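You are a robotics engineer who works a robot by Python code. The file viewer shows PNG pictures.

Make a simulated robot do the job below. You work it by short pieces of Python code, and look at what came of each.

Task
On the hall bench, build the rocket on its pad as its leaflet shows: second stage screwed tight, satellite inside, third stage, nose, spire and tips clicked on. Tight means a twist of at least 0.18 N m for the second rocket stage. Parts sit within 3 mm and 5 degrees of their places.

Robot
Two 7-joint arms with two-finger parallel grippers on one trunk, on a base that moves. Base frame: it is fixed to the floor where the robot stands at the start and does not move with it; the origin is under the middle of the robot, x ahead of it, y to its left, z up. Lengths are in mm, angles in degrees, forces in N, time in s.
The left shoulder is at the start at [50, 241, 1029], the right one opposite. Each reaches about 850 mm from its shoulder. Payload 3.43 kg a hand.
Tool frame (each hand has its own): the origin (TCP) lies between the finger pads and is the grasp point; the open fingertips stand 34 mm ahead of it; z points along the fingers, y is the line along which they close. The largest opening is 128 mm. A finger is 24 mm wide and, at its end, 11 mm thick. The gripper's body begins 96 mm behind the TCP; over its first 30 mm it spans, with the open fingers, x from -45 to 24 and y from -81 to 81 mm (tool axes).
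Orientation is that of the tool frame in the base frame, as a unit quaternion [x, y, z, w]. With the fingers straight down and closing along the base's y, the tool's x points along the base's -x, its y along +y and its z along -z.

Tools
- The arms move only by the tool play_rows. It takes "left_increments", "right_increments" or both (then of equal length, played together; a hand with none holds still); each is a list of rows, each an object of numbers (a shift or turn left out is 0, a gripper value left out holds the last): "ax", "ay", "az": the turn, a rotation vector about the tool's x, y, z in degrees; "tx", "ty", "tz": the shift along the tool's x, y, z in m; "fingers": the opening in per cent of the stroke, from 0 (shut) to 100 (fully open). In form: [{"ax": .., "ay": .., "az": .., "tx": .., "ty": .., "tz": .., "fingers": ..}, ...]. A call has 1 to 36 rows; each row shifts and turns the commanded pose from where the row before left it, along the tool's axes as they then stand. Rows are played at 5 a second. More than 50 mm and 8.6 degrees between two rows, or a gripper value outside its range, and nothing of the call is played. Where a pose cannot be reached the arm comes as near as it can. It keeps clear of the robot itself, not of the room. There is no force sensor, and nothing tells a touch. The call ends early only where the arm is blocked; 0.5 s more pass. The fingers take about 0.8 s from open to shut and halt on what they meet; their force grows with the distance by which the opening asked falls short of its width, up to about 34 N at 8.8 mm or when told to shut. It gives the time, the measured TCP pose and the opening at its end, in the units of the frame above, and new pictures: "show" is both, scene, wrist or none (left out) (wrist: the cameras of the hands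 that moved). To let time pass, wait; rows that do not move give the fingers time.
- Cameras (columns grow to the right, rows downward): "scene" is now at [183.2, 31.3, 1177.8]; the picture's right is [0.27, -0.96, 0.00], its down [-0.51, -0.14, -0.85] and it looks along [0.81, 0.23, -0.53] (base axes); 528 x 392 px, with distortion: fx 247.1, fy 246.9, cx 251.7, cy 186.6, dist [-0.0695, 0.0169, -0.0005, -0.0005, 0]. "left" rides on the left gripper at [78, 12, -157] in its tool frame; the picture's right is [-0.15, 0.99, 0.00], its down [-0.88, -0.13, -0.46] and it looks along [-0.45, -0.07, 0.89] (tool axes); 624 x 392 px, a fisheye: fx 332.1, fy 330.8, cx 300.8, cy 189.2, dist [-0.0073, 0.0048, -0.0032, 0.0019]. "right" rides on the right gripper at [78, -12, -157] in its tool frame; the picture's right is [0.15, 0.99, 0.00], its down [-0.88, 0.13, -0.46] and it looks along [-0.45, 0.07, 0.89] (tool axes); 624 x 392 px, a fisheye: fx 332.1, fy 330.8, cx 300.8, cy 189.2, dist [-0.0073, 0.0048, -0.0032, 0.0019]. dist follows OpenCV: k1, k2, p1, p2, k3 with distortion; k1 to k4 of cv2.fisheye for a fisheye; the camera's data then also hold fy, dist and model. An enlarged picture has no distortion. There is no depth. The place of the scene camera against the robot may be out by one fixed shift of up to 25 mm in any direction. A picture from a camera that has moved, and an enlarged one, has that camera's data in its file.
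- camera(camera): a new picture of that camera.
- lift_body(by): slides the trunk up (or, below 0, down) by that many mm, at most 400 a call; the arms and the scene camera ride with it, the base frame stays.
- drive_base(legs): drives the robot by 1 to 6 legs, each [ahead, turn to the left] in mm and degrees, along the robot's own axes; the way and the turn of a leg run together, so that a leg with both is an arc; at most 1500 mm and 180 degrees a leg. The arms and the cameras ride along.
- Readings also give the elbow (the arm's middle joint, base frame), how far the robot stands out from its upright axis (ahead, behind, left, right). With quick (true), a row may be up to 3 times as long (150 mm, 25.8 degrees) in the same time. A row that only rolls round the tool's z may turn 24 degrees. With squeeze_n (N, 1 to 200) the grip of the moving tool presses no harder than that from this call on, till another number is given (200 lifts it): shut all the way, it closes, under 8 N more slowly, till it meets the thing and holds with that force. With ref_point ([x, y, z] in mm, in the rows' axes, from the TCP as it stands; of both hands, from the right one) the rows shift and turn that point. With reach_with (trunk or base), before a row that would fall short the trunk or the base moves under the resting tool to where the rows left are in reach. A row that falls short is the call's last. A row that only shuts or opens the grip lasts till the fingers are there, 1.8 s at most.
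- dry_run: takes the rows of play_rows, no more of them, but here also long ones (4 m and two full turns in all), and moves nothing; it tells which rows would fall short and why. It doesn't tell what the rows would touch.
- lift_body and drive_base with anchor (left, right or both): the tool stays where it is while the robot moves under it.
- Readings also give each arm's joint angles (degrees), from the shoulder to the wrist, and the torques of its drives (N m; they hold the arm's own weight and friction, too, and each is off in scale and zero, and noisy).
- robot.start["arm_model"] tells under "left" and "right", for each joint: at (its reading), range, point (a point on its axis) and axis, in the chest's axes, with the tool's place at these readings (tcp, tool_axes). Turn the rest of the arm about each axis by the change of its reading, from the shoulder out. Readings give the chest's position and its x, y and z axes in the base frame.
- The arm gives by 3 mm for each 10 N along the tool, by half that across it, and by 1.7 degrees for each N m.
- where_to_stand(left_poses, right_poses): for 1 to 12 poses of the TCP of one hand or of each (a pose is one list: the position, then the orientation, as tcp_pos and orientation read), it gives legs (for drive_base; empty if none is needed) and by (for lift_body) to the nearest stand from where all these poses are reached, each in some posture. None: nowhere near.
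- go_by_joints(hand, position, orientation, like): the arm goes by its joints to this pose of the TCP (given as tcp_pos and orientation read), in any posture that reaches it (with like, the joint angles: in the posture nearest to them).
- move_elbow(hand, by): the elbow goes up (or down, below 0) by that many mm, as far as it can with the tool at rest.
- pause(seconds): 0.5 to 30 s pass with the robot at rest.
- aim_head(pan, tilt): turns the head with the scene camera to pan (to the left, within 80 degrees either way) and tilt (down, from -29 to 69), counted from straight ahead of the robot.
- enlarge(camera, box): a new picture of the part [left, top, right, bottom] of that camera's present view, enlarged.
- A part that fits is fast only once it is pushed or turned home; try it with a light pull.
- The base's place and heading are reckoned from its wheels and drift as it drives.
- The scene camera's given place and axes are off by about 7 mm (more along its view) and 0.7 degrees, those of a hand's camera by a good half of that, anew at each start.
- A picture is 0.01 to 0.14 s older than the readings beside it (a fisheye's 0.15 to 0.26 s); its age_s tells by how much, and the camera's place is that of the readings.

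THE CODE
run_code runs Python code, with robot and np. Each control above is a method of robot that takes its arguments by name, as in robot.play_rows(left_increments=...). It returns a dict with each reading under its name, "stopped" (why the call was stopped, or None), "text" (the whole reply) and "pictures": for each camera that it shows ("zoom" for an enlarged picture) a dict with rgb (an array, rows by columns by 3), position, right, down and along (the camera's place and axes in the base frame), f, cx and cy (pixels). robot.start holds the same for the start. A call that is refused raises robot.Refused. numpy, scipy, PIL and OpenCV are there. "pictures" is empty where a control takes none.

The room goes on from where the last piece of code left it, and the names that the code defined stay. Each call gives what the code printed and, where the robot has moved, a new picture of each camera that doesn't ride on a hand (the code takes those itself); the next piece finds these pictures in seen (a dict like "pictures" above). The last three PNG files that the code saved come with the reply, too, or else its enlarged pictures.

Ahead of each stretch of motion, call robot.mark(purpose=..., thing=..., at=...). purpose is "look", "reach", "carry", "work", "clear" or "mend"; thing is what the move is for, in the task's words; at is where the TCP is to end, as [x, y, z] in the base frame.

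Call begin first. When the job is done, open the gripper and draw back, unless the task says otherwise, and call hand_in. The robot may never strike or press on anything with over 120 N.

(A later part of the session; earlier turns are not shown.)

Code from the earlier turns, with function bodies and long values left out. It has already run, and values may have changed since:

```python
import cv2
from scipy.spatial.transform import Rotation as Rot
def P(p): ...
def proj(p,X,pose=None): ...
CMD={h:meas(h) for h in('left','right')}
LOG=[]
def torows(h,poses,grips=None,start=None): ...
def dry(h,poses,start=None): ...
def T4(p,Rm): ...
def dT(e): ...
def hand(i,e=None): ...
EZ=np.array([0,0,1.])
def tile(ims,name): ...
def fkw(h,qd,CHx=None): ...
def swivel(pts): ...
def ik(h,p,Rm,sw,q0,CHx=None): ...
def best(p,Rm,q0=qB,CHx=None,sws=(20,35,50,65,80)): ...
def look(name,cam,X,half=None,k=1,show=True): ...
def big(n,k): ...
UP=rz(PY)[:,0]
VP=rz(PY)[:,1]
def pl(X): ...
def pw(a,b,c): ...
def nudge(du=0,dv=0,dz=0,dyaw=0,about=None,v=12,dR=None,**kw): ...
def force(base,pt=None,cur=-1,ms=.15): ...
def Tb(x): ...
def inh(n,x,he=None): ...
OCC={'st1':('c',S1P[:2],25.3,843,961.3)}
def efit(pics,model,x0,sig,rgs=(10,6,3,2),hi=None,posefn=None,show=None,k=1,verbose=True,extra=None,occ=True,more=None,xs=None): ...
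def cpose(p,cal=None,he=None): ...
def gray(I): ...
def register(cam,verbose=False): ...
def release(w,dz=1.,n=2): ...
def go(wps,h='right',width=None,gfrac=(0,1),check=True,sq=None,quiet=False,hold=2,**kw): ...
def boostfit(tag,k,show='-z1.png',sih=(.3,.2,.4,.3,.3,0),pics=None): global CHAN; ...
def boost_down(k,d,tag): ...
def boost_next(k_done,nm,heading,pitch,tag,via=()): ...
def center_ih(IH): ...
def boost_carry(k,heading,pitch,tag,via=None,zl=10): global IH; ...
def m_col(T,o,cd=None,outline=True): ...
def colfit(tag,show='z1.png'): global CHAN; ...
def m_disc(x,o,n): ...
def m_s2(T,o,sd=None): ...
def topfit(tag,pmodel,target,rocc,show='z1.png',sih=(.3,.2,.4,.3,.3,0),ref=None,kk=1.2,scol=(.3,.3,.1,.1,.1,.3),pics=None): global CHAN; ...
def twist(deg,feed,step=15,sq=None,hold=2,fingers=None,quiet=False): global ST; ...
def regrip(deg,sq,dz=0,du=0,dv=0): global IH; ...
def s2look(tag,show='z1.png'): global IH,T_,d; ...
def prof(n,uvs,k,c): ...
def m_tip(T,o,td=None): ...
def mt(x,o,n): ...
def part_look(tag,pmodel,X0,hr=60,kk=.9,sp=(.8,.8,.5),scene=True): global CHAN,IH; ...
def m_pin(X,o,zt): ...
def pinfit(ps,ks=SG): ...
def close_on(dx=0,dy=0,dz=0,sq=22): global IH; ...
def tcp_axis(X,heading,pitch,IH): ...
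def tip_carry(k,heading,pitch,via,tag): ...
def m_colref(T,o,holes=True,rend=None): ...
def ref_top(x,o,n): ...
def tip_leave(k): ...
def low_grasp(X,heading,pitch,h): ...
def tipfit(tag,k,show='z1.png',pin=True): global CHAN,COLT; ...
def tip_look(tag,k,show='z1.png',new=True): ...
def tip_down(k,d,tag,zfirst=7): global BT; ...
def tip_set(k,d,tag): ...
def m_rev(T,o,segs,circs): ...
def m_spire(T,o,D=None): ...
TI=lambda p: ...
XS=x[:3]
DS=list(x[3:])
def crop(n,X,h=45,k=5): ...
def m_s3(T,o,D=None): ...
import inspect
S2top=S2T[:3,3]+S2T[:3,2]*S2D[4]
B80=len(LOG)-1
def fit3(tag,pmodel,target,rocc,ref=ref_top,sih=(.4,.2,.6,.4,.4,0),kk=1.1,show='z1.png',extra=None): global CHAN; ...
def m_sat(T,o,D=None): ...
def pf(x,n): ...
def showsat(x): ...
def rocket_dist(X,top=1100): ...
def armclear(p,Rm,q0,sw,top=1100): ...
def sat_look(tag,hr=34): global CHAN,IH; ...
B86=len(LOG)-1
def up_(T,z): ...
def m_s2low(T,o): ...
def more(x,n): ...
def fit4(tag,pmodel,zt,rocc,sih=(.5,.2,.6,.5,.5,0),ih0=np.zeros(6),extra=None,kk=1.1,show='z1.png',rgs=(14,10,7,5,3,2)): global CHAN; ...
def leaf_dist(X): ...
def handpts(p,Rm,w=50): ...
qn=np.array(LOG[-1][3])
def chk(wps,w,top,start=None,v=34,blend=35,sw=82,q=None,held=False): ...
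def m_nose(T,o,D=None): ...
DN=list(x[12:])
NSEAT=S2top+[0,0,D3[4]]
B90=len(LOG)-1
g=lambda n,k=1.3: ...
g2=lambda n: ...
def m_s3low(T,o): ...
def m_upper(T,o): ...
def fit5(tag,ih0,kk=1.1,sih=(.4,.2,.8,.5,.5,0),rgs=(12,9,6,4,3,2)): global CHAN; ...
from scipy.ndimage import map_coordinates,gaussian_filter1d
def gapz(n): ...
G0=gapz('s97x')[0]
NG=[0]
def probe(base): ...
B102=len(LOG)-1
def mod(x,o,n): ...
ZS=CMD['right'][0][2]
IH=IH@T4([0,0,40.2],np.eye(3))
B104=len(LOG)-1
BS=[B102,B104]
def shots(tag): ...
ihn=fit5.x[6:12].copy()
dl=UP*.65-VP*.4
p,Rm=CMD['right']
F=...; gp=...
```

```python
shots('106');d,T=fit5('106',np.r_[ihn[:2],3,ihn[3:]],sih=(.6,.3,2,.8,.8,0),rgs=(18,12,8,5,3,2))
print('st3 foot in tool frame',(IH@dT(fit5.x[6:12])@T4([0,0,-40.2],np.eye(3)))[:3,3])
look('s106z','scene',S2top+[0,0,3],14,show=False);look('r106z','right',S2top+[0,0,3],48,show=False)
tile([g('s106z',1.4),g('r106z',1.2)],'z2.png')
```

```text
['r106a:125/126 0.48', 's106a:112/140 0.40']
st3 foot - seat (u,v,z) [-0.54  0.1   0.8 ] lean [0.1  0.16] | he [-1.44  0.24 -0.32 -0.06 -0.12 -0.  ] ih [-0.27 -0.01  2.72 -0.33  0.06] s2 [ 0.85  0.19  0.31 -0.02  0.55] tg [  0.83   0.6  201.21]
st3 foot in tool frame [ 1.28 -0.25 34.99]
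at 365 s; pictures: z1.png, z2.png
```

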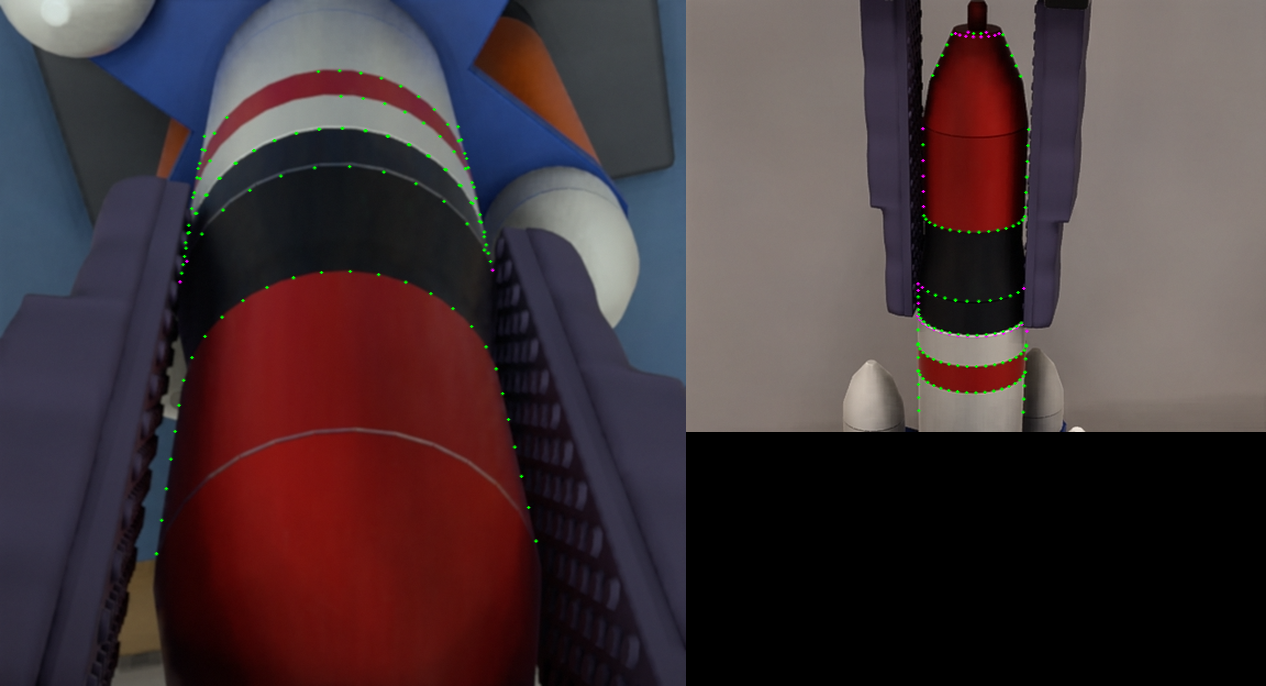

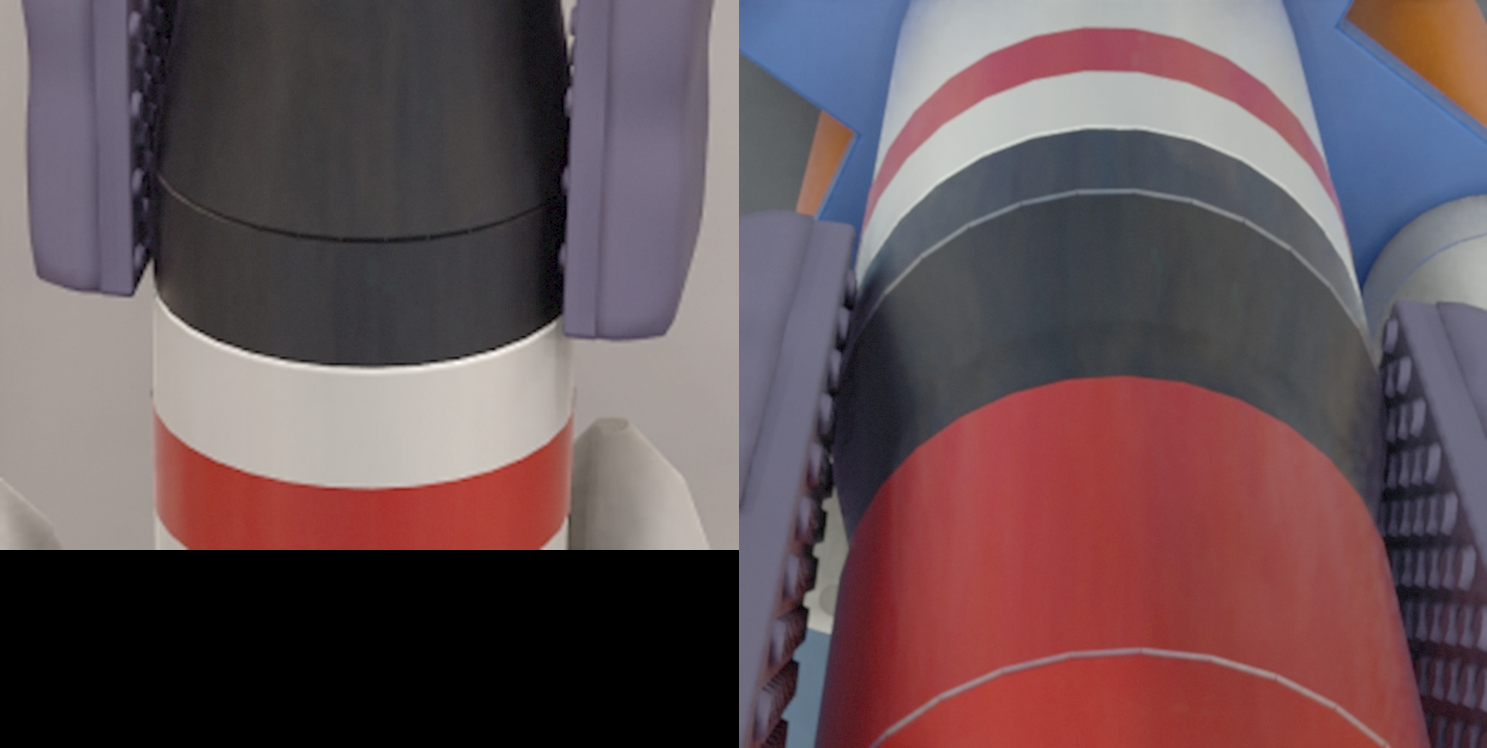

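```python
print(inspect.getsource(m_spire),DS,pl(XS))
NTOP=S2top+[0,0,40.2+DN[5]];print(NTOP)
def rocket_dist(X,top=1159):
    L=np.array([pl(x) for x in X]);z=X[:,2];out=[]
    cyl=[(0,0,22,843,1060),(0,0,19.5,1060,1119),(0,0,17,1119,1133),(0,0,12,1133,1143),(0,0,8.5,1143,1150),(0,0,7.5 if top>1160 else 3.5,1150,top)]+[(su*36.8,sv*36.8,14,843,1007) for su in (-1,1) for sv in (-1,1)]+[(0,0,75,843,914)]
    for u,v,r,z0,z1 in cyl:
        dr=np.maximum(np.hypot(L[:,0]-u,L[:,1]-v)-r,0);dz=np.maximum(z-z1,0);out.append(np.hypot(dr,dz))
    return np.min(out)
def armclear(p,Rm,q0,sw,top=1159):
    qq,e=ik('right',p,Rm,sw,q0);a,b,pts=fkw('right',qq);fa=np.linspace(pts[3],pts[5],40)
    return qq,e,rocket_dist(fa,top)-45,pts
print('swivels so far',[(i,round(swivel(fkw('right',np.array(LOG[i][3]))[2]))) for i in (143,B80,B86-2,B86,B90-1,B90,len(LOG)-1)])
p,Rm=CMD['right']
for HD,PT in ((25,90),(25,86),(25,83),(28,80)):
    pg,Rg=low_grasp(XS,HD,PT,5)
    print(HD,PT,'leaf %.0f'%leaf_dist(handpts(pg,Rg,34)),'forearm',[round(armclear(pg,Rg,np.r_[100,40,-110,65,100,-80,50],sw)[2]) for sw in (50,60,70,80,90,100)])
    pp,Rp=low_grasp(NTOP+[0,0,12],12,PT,5)
    wps=[(p+[45,0,60],Rm),(np.r_[pg[:2]+[25,0],1140],Rg),(pg,Rg),(np.r_[pg[:2],pp[2]+10],Rg),(pp+[0,0,10],Rp),(pp-[0,0,18],Rp)]
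    d=robot.dry_run(right_increments=torows('right',wps));print('   ',np.round(pp),d['text'][:500],best(pp,Rp,qn,sws=(50,60,70,80,90)))
```

```text
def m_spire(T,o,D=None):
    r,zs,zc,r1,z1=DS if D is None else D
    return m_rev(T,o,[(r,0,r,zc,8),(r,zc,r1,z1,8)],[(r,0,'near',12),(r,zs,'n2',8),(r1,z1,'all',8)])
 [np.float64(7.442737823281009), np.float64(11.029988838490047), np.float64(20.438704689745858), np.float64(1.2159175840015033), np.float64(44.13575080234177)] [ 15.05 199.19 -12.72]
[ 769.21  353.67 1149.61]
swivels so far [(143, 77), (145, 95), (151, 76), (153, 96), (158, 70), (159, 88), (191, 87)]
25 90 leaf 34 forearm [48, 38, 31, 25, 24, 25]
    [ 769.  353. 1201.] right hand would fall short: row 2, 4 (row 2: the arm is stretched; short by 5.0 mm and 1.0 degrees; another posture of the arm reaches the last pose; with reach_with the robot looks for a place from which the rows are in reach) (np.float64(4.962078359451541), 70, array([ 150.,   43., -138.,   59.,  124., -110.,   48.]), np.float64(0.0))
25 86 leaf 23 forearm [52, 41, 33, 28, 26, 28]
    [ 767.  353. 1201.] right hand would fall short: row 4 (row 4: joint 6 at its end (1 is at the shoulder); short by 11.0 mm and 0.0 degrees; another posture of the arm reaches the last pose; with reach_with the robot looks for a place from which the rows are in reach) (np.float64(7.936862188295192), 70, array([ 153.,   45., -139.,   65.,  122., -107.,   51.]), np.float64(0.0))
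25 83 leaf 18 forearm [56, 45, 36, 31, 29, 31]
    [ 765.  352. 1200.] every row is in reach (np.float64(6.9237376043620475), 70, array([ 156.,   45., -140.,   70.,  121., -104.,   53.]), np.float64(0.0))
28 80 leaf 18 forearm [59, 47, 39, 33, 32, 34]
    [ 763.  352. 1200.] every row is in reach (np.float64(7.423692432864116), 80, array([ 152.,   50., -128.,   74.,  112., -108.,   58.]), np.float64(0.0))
at 365 s; pictures: scene
```

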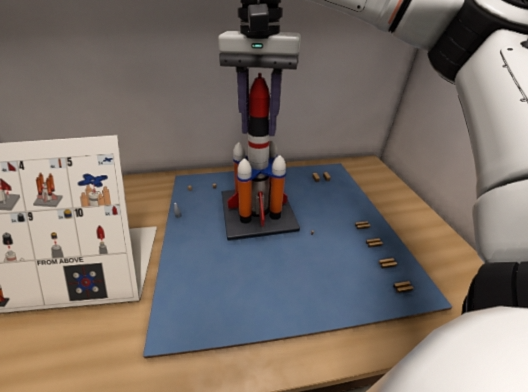

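```python
HD,PT=26,83
pg,Rg=low_grasp(XS,HD,PT,5)
hx=np.array([np.cos(np.radians(HD)),np.sin(np.radians(HD)),0])
p,Rm=CMD['right'];st=(p-EZ*2,Rm);h0=np.array([np.cos(np.radians(-2)),np.sin(np.radians(-2)),0])
wps=[(p+h0*52+[0,0,25],Rm),(np.r_[(pg+hx*26)[:2]+[8,-25],1090],Rg),(pg+hx*26+[0,0,115],Rg),(pg+hx*20+[0,0,55],Rg),(pg,Rg)]
for sw in (70,88):
    ps=chk(wps,50,1159,start=st,blend=24,v=30,sw=sw)
print(np.round([pl(a) for a,b in ps]).T.astype(int))
print(dry('right',ps)['text'])
look('s107L','scene',pw(-70,255,110),62,show=False);tile([big('s107L',2)],'z1.png')
```

```text
[[ 14  22  21   7   7  27  40  60  79  84  85  90  95  82  70  69  66  62]
 [203 222 221 198 172 145 119  94  74  66  61  43  32  26  19  24  17  19]
 [116 126 128 123 119 116 116 117 117 108  93  80  68  57  47  40  37  36]]
[[ 14  22  21   7   7  27  40  60  79  84  85  90  95  82  70  69  66  62]
 [203 222 221 198 172 145 119  94  74  66  61  43  32  26  19  24  17  19]
 [109 118 117 110 103  99  96  95  95  86  72  60  50  41  32  29  28  29]]
[[ 11  34  45  45  43  42  40  38  36  36  36  36  36  34  29  22  14  10]
 [ -4 -12  -2  24  53  82 110 139 165 180 187 194 200 201 201 200 199 198]
 [242 255 261 259 257 255 252 250 244 226 198 170 142 113  85  57  36  26]]
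every row is in reach
at 365 s; pictures: scene, z1.png
```

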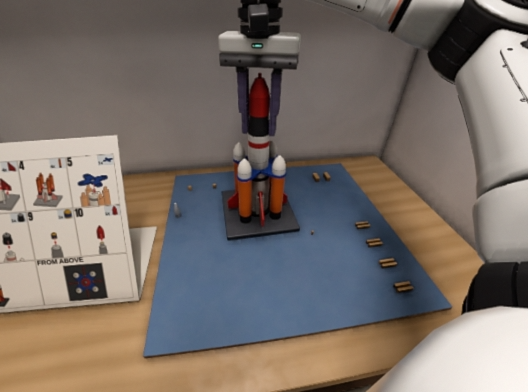

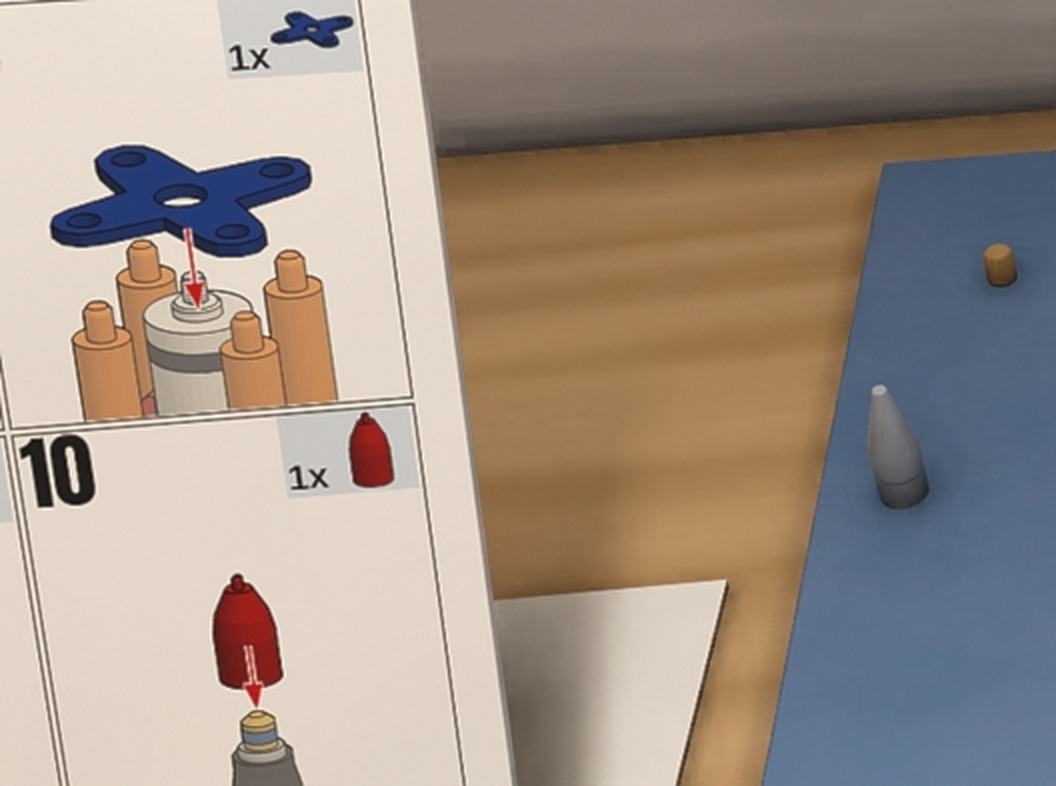

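```python
wps=[(p+h0*66+[0,0,30],Rm),(np.r_[pw(66,70,0)[:2],1112],Rot.from_matrix(np.array([Rm,Rg])).mean([.55,.45]).as_matrix()),(np.r_[(pg+hx*28)[:2]+[5,-15],1070],Rg),(pg+hx*26+[0,0,115],Rg),(pg+hx*20+[0,0,52],Rg)]
ps=chk(wps,56,1159,start=st,blend=24,v=30,sw=88)
print(np.round([pl(a) for a,b in ps]).T.astype(int));print(dry('right',ps)['text'])
assert min(rocket_dist(handpts(a,b,56)) for a,b in ps[1:])>17 and min(leaf_dist(handpts(a,b,56)) for a,b in ps)>17
robot.mark(purpose='clear',thing='third stage',at=[float(v) for v in wps[0][0]])
nudge(dz=-2.2,v=2,hold=0,quiet=True)
release(64,dz=0,n=2)
probe(BS)
robot.mark(purpose='reach',thing='spire',at=[float(v) for v in pg])
go(wps,width=34,gfrac=(.4,.85),v=30,blend=24)
a,b,pts=fkw('right',np.array(LOG[-1][3]));print('swivel',swivel(pts),'forearm',rocket_dist(np.linspace(pts[3],pts[5],40))-45)
part_look('108',m_spire,XS,hr=50,sp=(1.2,1.2,.5))
probe(BS)
look('l108','left',pw(-20,200,170),110,show=False);tile([big('l108',1.3)],'z2.png')
```

```text
[[ 17  27  37  28  23  32  44  51  68  82  89  92  95  82  72  69]
 [203 226 238 220 194 168 140 113  88  69  60  45  32  26  22  21]
 [109 118 122 116 109 102  96  90  88  85  75  62  51  40  33  30]]
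[[ 12  37  57  63  64  64  59  53  46  40  38  37  36  34  31  30]
 [ -5 -14 -13   9  40  69  98 125 153 178 190 196 200 201 201 201]
 [242 256 265 268 268 267 259 249 239 226 202 173 143 113  90  78]]
every row is in reach
g19 cmd over seat -3.10  gap 0.05  st2 z -12.80  Fz 0.5  meas-cmd z 0.4
t=370.0 right meas [736.2 553.3 920.6] meas-cmd [ 1.91 -0.02 -0.64] rot [-0.07  0.04 -0.41] w 33.8 
  q [105.8, 34.2, -114.9, 65.2, 102.7, -77.9, 57.7] tq [16.84, 0.53, 5.36, -0.24, 0.21, -0.06, -0.01] elbow [653.9, 250.2, 1192.5] chest z 1128.5 
swivel 69.80028359551174 forearm 44.52778726271113
['r108a:43/48 0.41', 's108a:54/57 0.24']
foot in hand [27.04  0.93 87.92] axis [-0.12 -0.   -0.99] pos [ 15.31 199.27 -12.94] he [-0.78 -0.83 -0.01 -0.02 -0.08  0.01]
g20 cmd over seat -160.68  gap 0.05  st2 z -12.75  Fz -3.6  meas-cmd z -0.6
at 370 s; pictures: scene, z1.png, z2.png
```

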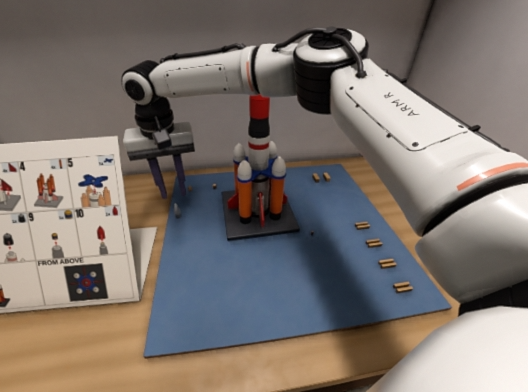

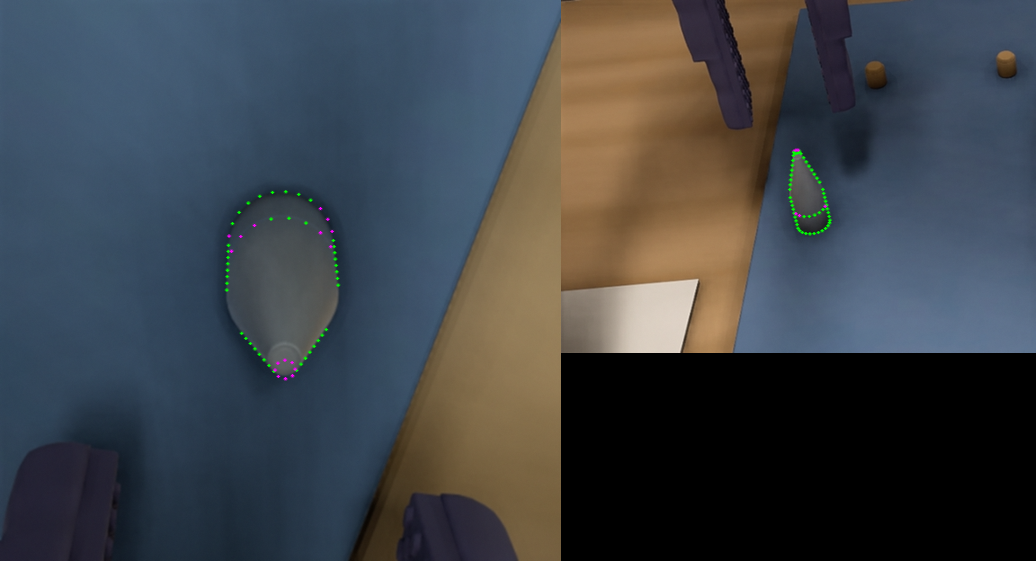

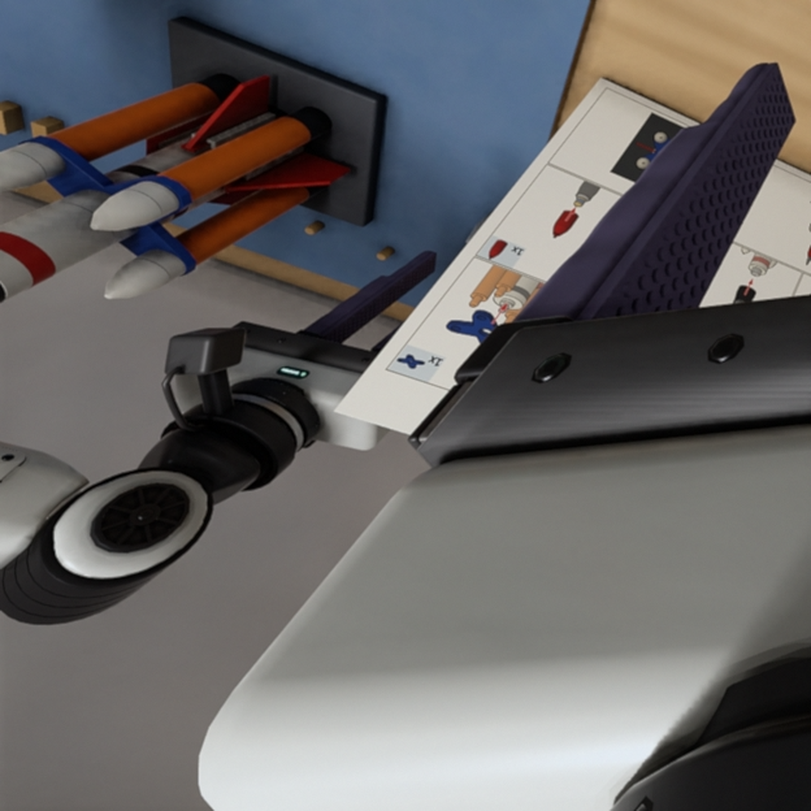

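```python
qn=np.array(LOG[-1][3]);a,b,pts=fkw('right',qn);Wr=pts[5];fd=pts[5]-pts[4];fd/=np.linalg.norm(fd);ax6=np.cross(fd,b[:,2]);ax6/=np.linalg.norm(ax6)
if ax6@UP>0: ax6=-ax6
print(pl(Wr),ax6@UP,ax6@VP)
CN=pw(-42,252,1078-843.2)
look('s109','scene',(Wr+CN)/2,62,show=False);look('l109','left',(Wr+CN)/2,80,show=False)
ims=[]
for n,k in (('s109',1.45),('l109',1.2)):
    im=big(n,k).copy()
    for L,R,col in ((30,45,(255,0,0)),(45,45,(0,255,0)),(60,45,(0,128,255))):
        e1=np.cross(ax6,EZ);e1/=np.linalg.norm(e1);e2=np.cross(ax6,e1);an=np.radians(np.arange(0,360,10));X=Wr+ax6*L+R*(np.cos(an)[:,None]*e1+np.sin(an)[:,None]*e2)
        for q_ in (proj(n,np.vstack([X,Wr+ax6*L]))+.5)*k: cv2.circle(im,(int(q_[0]),int(q_[1])),2,col,-1)
    q_=(proj(n,CN[None])[0]+.5)*k;cv2.circle(im,(int(q_[0]),int(q_[1])),4,(255,0,255),1)
    ims.append(im)
tile(ims,'z1.png')
```

```text
[  3.81 198.1  311.45] -0.8989290244284031 0.42598118941542995
at 370 s; pictures: z1.png
```

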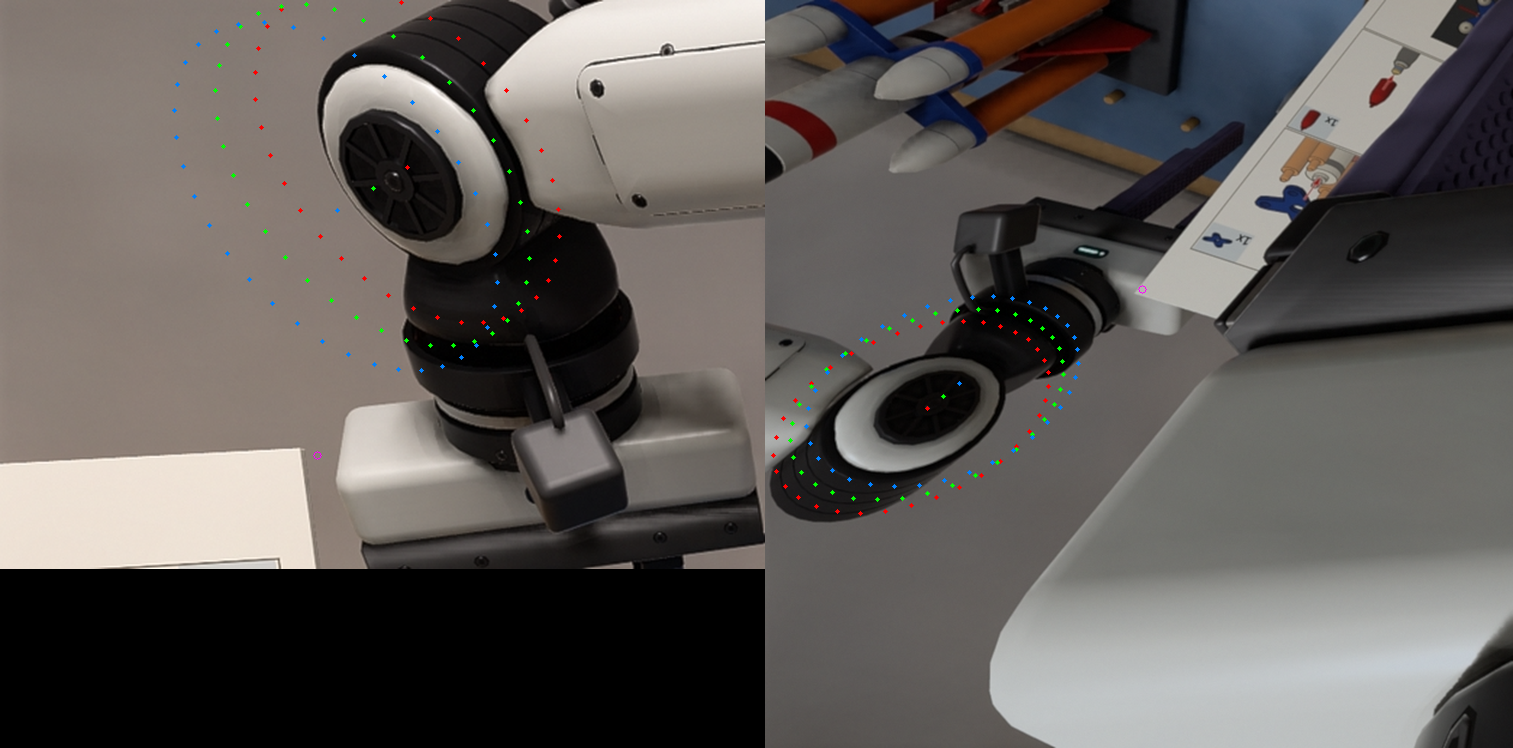

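```python
p,Rm=CMD['right'];pg=p+Rm@(IH[:3,3]-[1.3,0,39.0])
robot.mark(purpose='reach',thing='spire',at=[float(v) for v in pg])
go([(pg,Rm)],v=18,check=False)
look('r110a','right',XS+[0,0,20],50,show=False);look('s110a','scene',XS+[0,0,20],36,show=False);register('scene')
def m_spire(T,o,D=None):
    r,zs,zc,r1,z1=DS if D is None else D
    return m_rev(T,o,[(r,0,r,zc,8),(r,zc+1,r1,z1,8)],[(r,0,'near',12),(r,zs,'n2',8),(r1,z1,'all',8)])
CHAN=None
x=efit(['r110a','s110a','s108a'],lambda x,o,n:m_spire(Tb(x),o,x[12:]),np.r_[XS,0,0,0,[0]*6,7.44,11,20,2.,43],[1.,1.,.4,.1,.1,0,1.,1.,1.,.2,.2,.2,.2,1,1.5,.5,1.5],rgs=(20,14,10,6,3,2),hi=6,show='z1.png',verbose=1,k=.85,occ=True)
print(pl(x[:3]),x[6:12],x[12:]);IH=inh('r110a',x,x[6:12]);print(IH[:3,3])
```

```text
t=371.5 right meas [716.3 545.6 870.2] meas-cmd [0.02 0.03 0.65] rot [-0.08  0.04 -0.3 ] w 33.8 
  q [102.2, 35.7, -116.8, 71.5, 99.7, -71.7, 63.2] tq [15.9, 0.56, 5.62, -0.05, 0.25, -0.11, 0.01] elbow [655.4, 245.0, 1176.5] chest z 1129.2 
['r110a:56/60 0.44', 's110a:54/58 0.51', 's108a:58/58 0.41']
[ 15.58 199.23 -12.93] [-1.37 -0.47  0.97 -0.16  0.19 -0.  ] [ 7.51  9.21 18.3   2.19 40.89]
[ 0.56 -1.18 40.72]
at 372 s; pictures: scene, z1.png
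```

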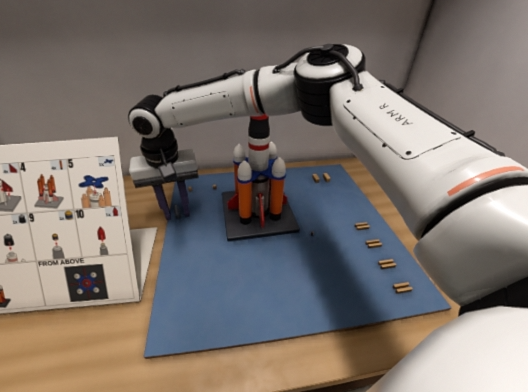

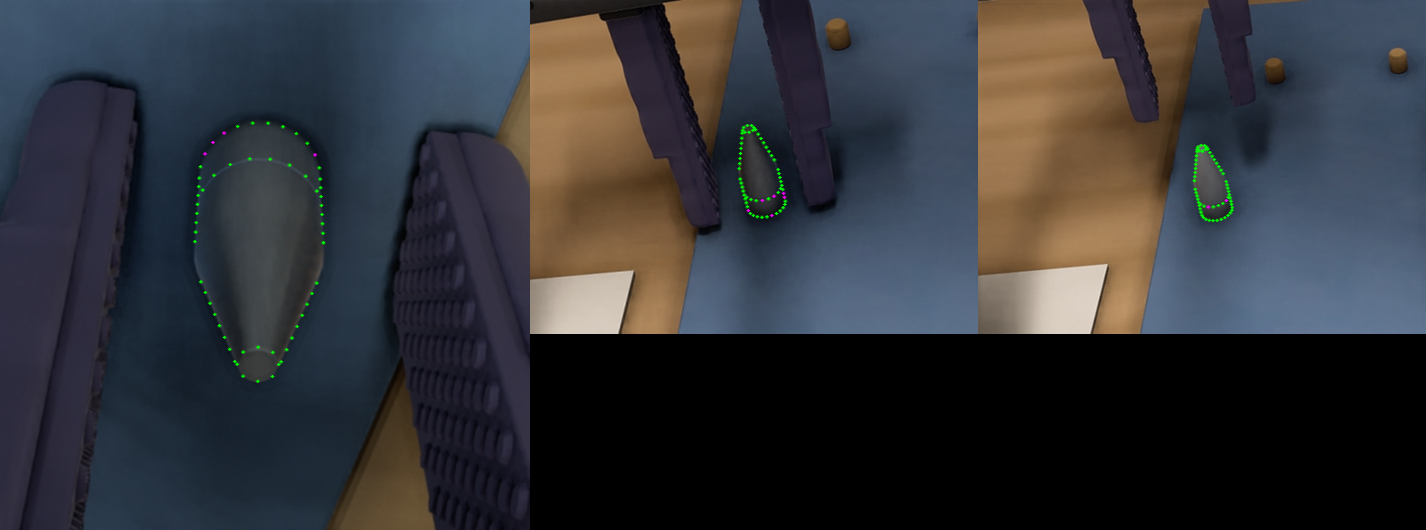

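```python
DS=list(x[12:])
robot.mark(purpose='reach',thing='spire',at=[float(v) for v in CMD['right'][0]])
close_on(-.4,-1.1,-1.6,sq=200);print(IH[:3,3],IH[:3,2])
PINH=DN[7]-DN[5]
pT,RT=tcp_axis(NTOP+[0,0,PINH+4.5],10,83,IH)
p0,R0=CMD['right']
wps=[(p0+hx*2+[0,0,18],R0),(p0+hx*20+[0,0,58],R0),(p0+hx*26+[0,0,115],R0),(np.r_[(p0+hx*16)[:2]+[8,-50],pT[2]+8],R0),(pT+[0,0,9],RT),(pT,RT)]
ps=chk(wps,15,1159,blend=26,v=32,held=True,sw=72)
print(dry('right',ps)['text'])
assert min(leaf_dist(handpts(a,b,15)) for a,b in ps)>14 and min(rocket_dist((a+b@IH[:3,3])[None]) for a,b in ps)>2.5
robot.mark(purpose='carry',thing='spire',at=[float(v) for v in pT])
go(wps,v=32,blend=26)
B111=len(LOG)-1
for k_,v_ in {'s3a':(21,1044,1058),'s3b':(17.8,1058,1084),'no1':(18.6,1085,1118),'no2':(15.5,1118,1132),'no3':(8,1132,1149)}.items(): OCC[k_]=('c',S2top[:2],*v_)
def shots(tag): look('r%sa'%tag,'right',NTOP+[0,0,0],52,show=False);look('s%sa'%tag,'scene',NTOP+[0,0,-8],44,show=False);register('scene')
shots('111');tile([big('r111a',1.1),big('s111a',1.3)],'z1.png')
```

```text
t=372.4 right meas [718.8 545.1 868.6] meas-cmd [1.68 0.34 0.6 ] rot [-0.08  0.04 -0.3 ] w 14.0 
  q [102.1, 35.9, -116.8, 71.5, 99.6, -71.7, 63.0] tq [16.16, 0.3, 5.41, -0.01, 0.15, -0.04, 0.05] elbow [658.0, 242.3, 1175.0] chest z 1129.2 
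[ 0.76  0.   39.13] [-0.12  0.   -0.99]
[[ 65  68  74  90  93  87  85  90  98 113 122 113  92  65  39  19  21  20]
 [ 17  20  23  30  36  55  68  73  84  95 114 135 155 177 201 227 245 246]
 [ 36  40  49  60  73  87 103 121 139 158 176 189 196 203 210 218 223 219]
 [125 127 130 131 135 140 134 135 142 147 141 132 109  81  53  26  10   3]]
every row is in reach
t=376.5 right meas [ 763.1  352.  1203.8] meas-cmd [-2.11 -0.42  2.58] rot [-0.1  -0.16 -0.13] w 14.0 
  q [144.8, 50.8, -118.6, 69.3, 108.9, -113.2, 59.1] tq [10.14, -5.95, 4.55, -0.65, 0.13, -0.08, -0.01] elbow [638.1, 102.7, 1296.7] chest z 1129.3
at 377 s; pictures: scene, z1.png
```

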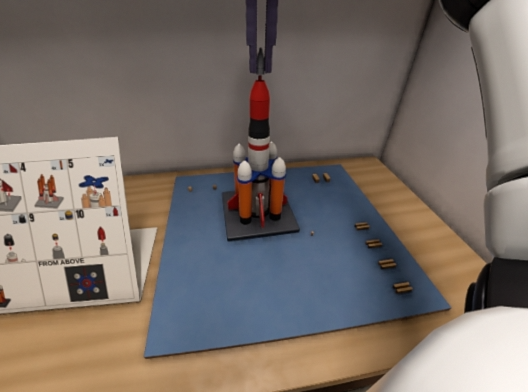

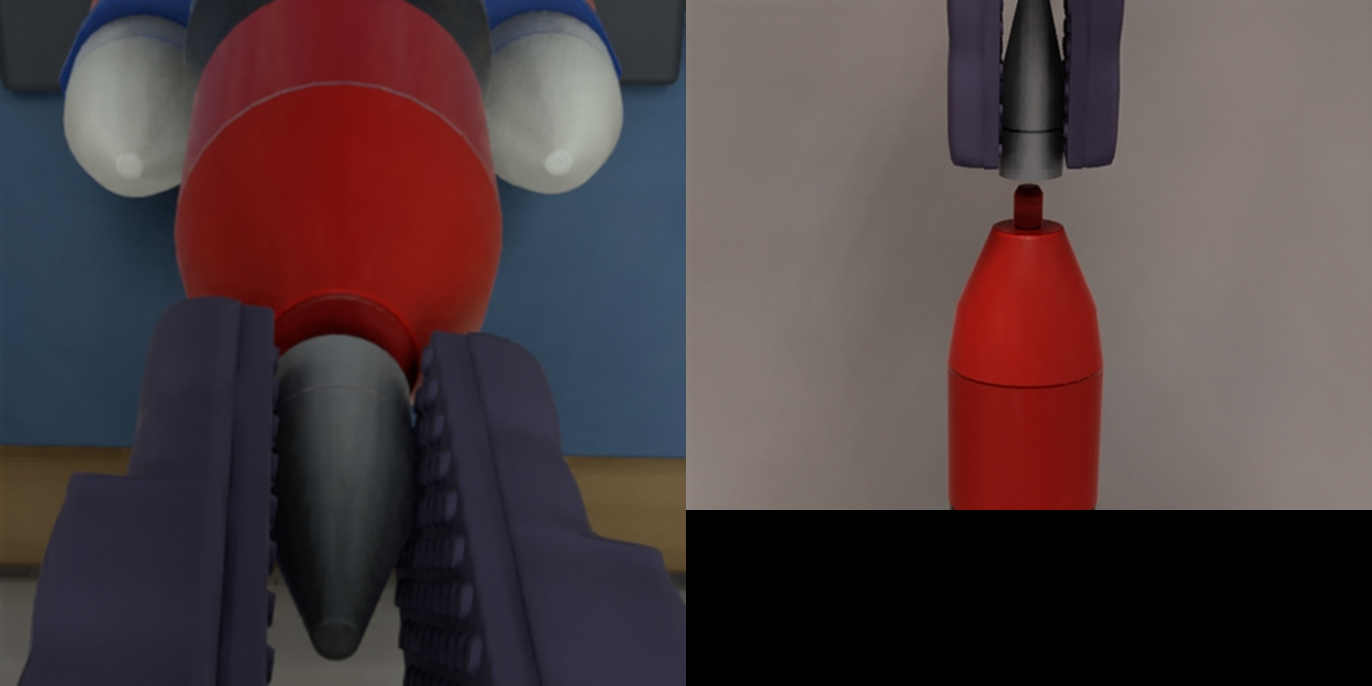

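```python
NT0=T4(S2top+[0,0,40.2]+UP*.3+VP*.3,np.eye(3))
SPOCC=[(7.1,.3,18),(4.5,18,28)]
def fit6(tag,ih0=np.zeros(6),dims=False,sih=(.5,.2,.6,.5,.5,0),rgs=(14,10,7,5,3,2)):
    global CHAN,DN,DS
    CHAN=None;pics=['r%sa'%tag,'s%sa'%tag];hp=P(pics[0])['hp']
    Tf=lambda x:hand(hp,x[:6])@IH@dT(x[6:12])
    def mod(x,o,n): return m_nose(NT0@dT(x[12:18]),o,x[18:26])+m_spire(Tf(x),o,x[26:31])
    def more(x,n): T=Tf(x);return [('c',T[:3,3]+T[:3,2]*(a+b)/2,r,T[2,3]+a,T[2,3]+b) for r,a,b in SPOCC]
    x=efit(pics,mod,np.r_[-1,0,-1,0,0,0,ih0,np.zeros(6),DN,DS],[1.,1.,1.,.2,.2,.2,*sih,.7,.7,.3,.25,.25,0,*(np.array([.15,1,.2,0,.2,.6,.1,1, .1,.5,1,.2,1])*dims)],rgs=rgs,hi=0,show='z1.png',k=1.1,verbose=1,more=more)
    if dims: DN=list(x[18:26]);DS=list(x[26:31]);print('DN',x[18:26],'DS',x[26:31])
    T=Tf(x);Tn=NT0@dT(x[12:18]);tg=up_(Tn,DN[5])[:3,3];d=pl(T[:3,3])-pl(tg)
    print('foot - seat (u,v,z)',d,'lean',np.degrees([T[:3,2]@UP,T[:3,2]@VP]),'| he',x[:6],'ih',x[6:11],'nose',x[12:17],'tg',pl(tg));fit6.x=x;return d,T
d,T=fit6('111',dims=True)
```

```text
['r111a:74/84 0.41', 's111a:101/103 0.41']
DN [19.36 34.71 16.51 48.6   8.54 66.04  3.48 74.76] DS [ 7.58  9.84 18.13  1.97 41.68]
foot - seat (u,v,z) [-2.5   0.07 12.46] lean [ 0.1  -0.07] | he [-1.1  -0.36 -0.73 -0.15 -0.01 -0.01] ih [-0.57  0.02  0.18  0.29  0.14] nose [ 0.51 -0.16  0.23 -0.17  0.04] tg [  0.1    0.58 307.37]
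at 377 s; pictures: z1.png
```

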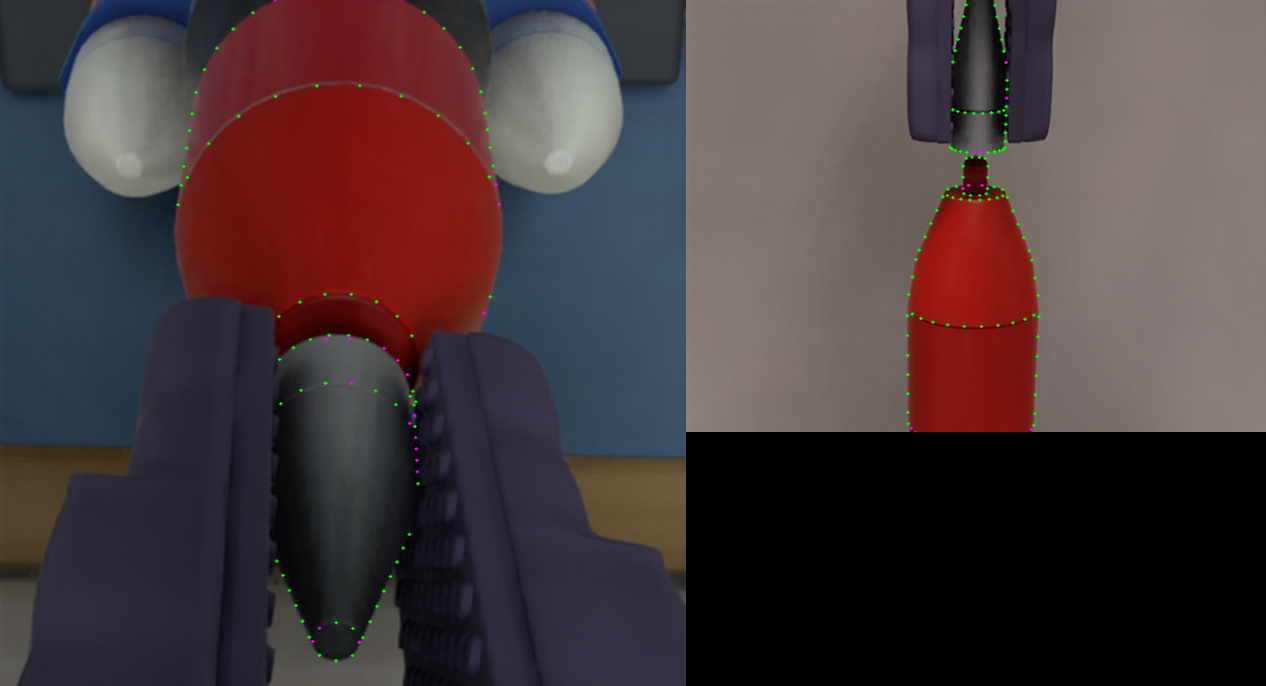

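```python
ihs=fit6.x[6:12].copy()
robot.mark(purpose='carry',thing='spire',at=[float(v) for v in CMD['right'][0]+UP*2-EZ*2.6])
nudge(du=2.0,dz=-2.6,v=2)
B112=len(LOG)-1
shots('112');d,T=fit6('112',ihs)
```

```text
t=377.6 right meas [ 765.3  354.  1198.7] meas-cmd [-1.8   0.94  0.08] rot [-0.1  -0.16 -0.13] w 14.0 
  q [144.4, 50.9, -118.5, 69.2, 108.7, -112.8, 59.0] tq [10.96, -5.26, 4.71, -0.25, 0.19, -0.06, 0.01] elbow [639.8, 104.2, 1297.7] chest z 1129.3 
['r112a:72/87 0.41', 's112a:102/103 0.39']
foot - seat (u,v,z) [0.04 0.95 9.37] lean [ 0.05 -0.15] | he [-0.96  0.14 -0.47 -0.08  0.04  0.  ] ih [-0.58  0.    0.36  0.23  0.1 ] nose [ 0.44 -0.08  0.25 -0.01 -0.02] tg [ -0.07   0.53 307.39]
at 378 s; pictures: scene, z1.png
```

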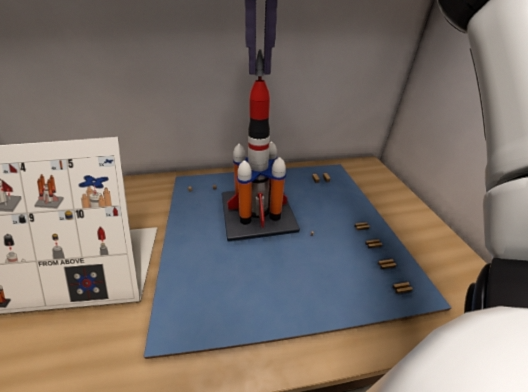

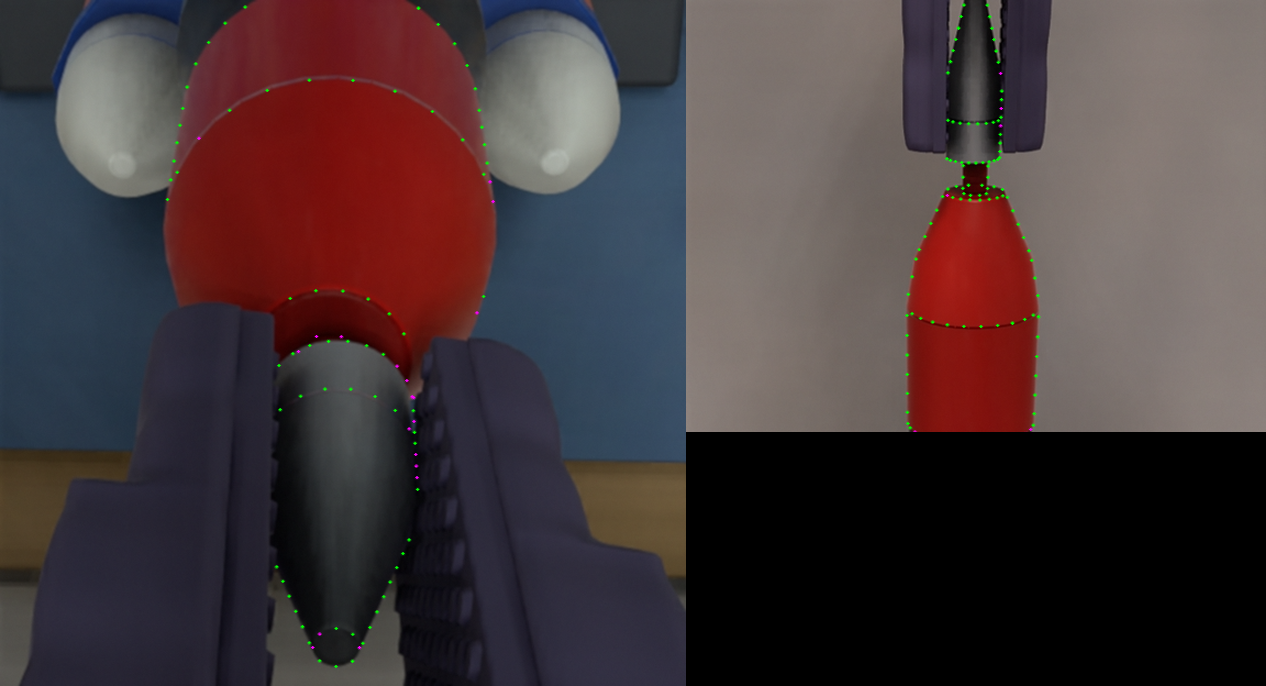

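```python
p,Rm=CMD['right'];dl=-VP*.75
robot.mark(purpose='carry',thing='spire',at=[float(v) for v in p+dl-EZ*4])
go([(p+dl-EZ*.2,Rm),(p+dl-EZ*4,Rm)],v=1.8,blend=.5,check=False)
force([B112],NTOP)
shots('113');d,T=fit6('113',ihs)
```

```text
t=378.9 right meas [ 766.7  353.  1194.7] meas-cmd [-0.64  0.65  0.08] rot [-0.1  -0.16 -0.13] w 14.0 
  q [144.1, 51.5, -118.5, 70.0, 108.5, -112.4, 59.3] tq [10.78, -5.83, 4.73, -0.18, 0.15, 0.08, 0.0] elbow [637.0, 100.3, 1289.8] chest z 1129.3 
force on hand (u,v,z) N [-0.36 -0.67  0.04] moment [ 0.09  0.02 -0.  ] dtq [-0.18 -0.57  0.02  0.07 -0.04  0.14 -0.01]
['r113a:73/82 0.51', 's113a:112/114 0.45']
foot - seat (u,v,z) [0.29 0.12 4.6 ] lean [0.05 0.09] | he [-1.42  0.54 -0.49 -0.11  0.04  0.  ] ih [-0.51 -0.14  0.2   0.06  0.03] nose [ 0.54  0.01  0.26 -0.12  0.01] tg [  0.13   0.7  307.4 ]
at 379 s; pictures: scene, z1.png
```

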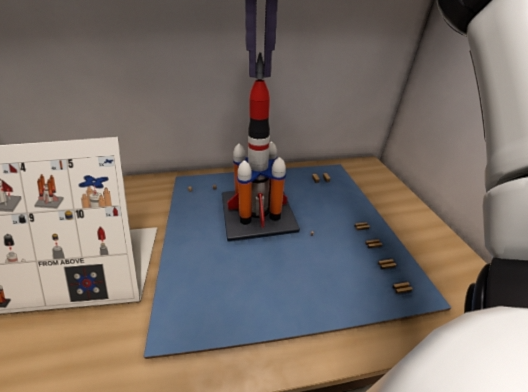

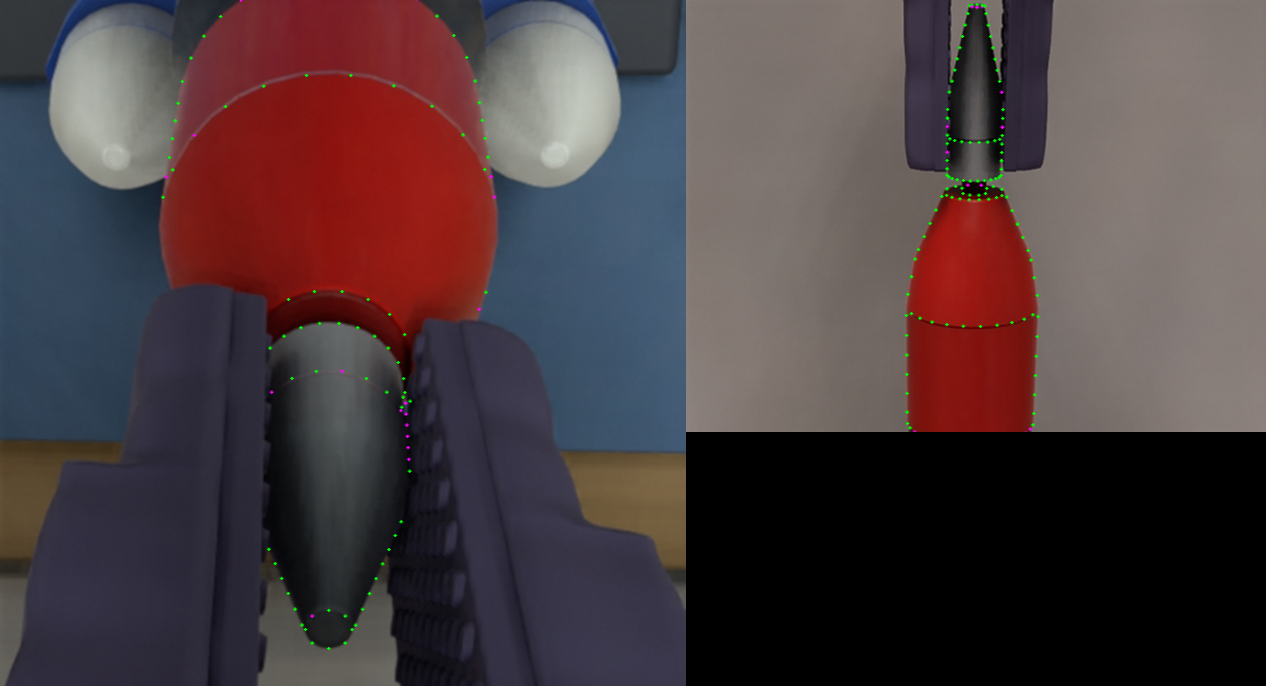

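```python
B113=len(LOG)-1;BS=[B112,B113];ZS=CMD['right'][0][2]-5.2
def seamz(n,r,z0,lo,hi,half=20):
    o=cpose(n)[0];a0=np.arctan2(o[1]-S2top[1],o[0]-S2top[0]);zs=np.arange(lo-2,hi+2,.05);I=gray(P(n)['rgb']).astype(float);pr=0;c=S2top[:2]+UP[:2]*.6+VP[:2]*.3
    for an in a0+np.radians(np.linspace(-half,half,21)):
        X=np.c_[np.full(len(zs),c[0]+r*np.cos(an)),np.full(len(zs),c[1]+r*np.sin(an)),z0+zs];uv=proj(n,X);pr=pr+map_coordinates(I,[uv[:,1],uv[:,0]],order=1,mode='nearest')/21
    d2=gaussian_filter1d(pr,4,order=2);return zs[np.argmax(np.where((zs>lo)&(zs<hi),d2,-1e9))]
def probe3(base=None):
    NG[0]+=1;n='g%d'%NG[0];look(n,'scene',S2top+[0,0,3],22,show=False);look(n+'n','scene',S2top+[0,0,62],22,show=False);look(n+'s','scene',NTOP+[0,0,6],16,show=False);register('scene')
    gp,zr=gapz(n);z3=gp+zr;zn=seamz(n+'n',19.4,S2top[2]+40.2,30,41);zp=seamz(n+'s',7.5,NTOP[2],7,16)
    import io,contextlib
    with contextlib.redirect_stdout(io.StringIO()): w=force(base,NTOP) if base else [0,0,0]
    print(n,'cmd %.2f  Fz %.1f | st2 z %.2f  st3 gap %.2f  nose-st3 %.2f  spire-nose %.2f'%(CMD['right'][0][2]-ZS,w[2],zr,gp-G0,zn+40.2-z3,zp+NTOP[2]-S2top[2]-40.2-zn));return np.array([gp-G0,zn+40.2-z3,zp+NTOP[2]-S2top[2]-40.2-zn,w[2],zr])
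v0=probe3(BS)
robot.mark(purpose='work',thing='spire',at=[float(v) for v in CMD['right'][0]-EZ*11.2])
nudge(dz=-11.2,v=3.5);v1=probe3(BS);force(BS,NTOP)
shots('114');d,T=fit6('114',ihs,sih=(.6,.2,1.5,1,1,0))
tile([big('g%ds'%(NG[0]-1),1.3),big('g%ds'%NG[0],1.3)],'z2.png')
```

```text
g21 cmd 5.20  Fz 0.0 | st2 z -12.80  st3 gap 0.10  nose-st3 60.95  spire-nose 46.55
t=380.4 right meas [ 766.1  352.9 1189.2] meas-cmd [-1.24  0.55  5.78] rot [ 0.14 -0.26 -0.1 ] w 14.0 
  q [143.8, 52.3, -118.3, 71.4, 108.1, -111.8, 59.9] tq [5.7, -4.13, 1.94, 0.57, 0.44, -0.02, 0.01] elbow [640.4, 96.6, 1286.1] chest z 1130.0 
g22 cmd -6.00  Fz 11.5 | st2 z -12.75  st3 gap 0.10  nose-st3 60.85  spire-nose 42.20
force on hand (u,v,z) N [-0.67 -0.51 11.45] moment [ 0.02 -0.07  0.01] dtq [-5.17  1.42 -2.78  0.78  0.27 -0.03  0.01]
['r114a:71/76 0.52', 's114a:98/105 0.40']
foot - seat (u,v,z) [-0.11 -0.01  0.43] lean [-0.34  0.12] | he [-1.06  0.1   1.08 -0.12  0.06 -0.  ] ih [-0.63 -0.19  0.66 -0.04 -0.15] nose [ 0.6   0.14  0.15 -0.13 -0.03] tg [  0.18   0.82 307.3 ]
at 380 s; pictures: scene, z1.png, z2.png
```

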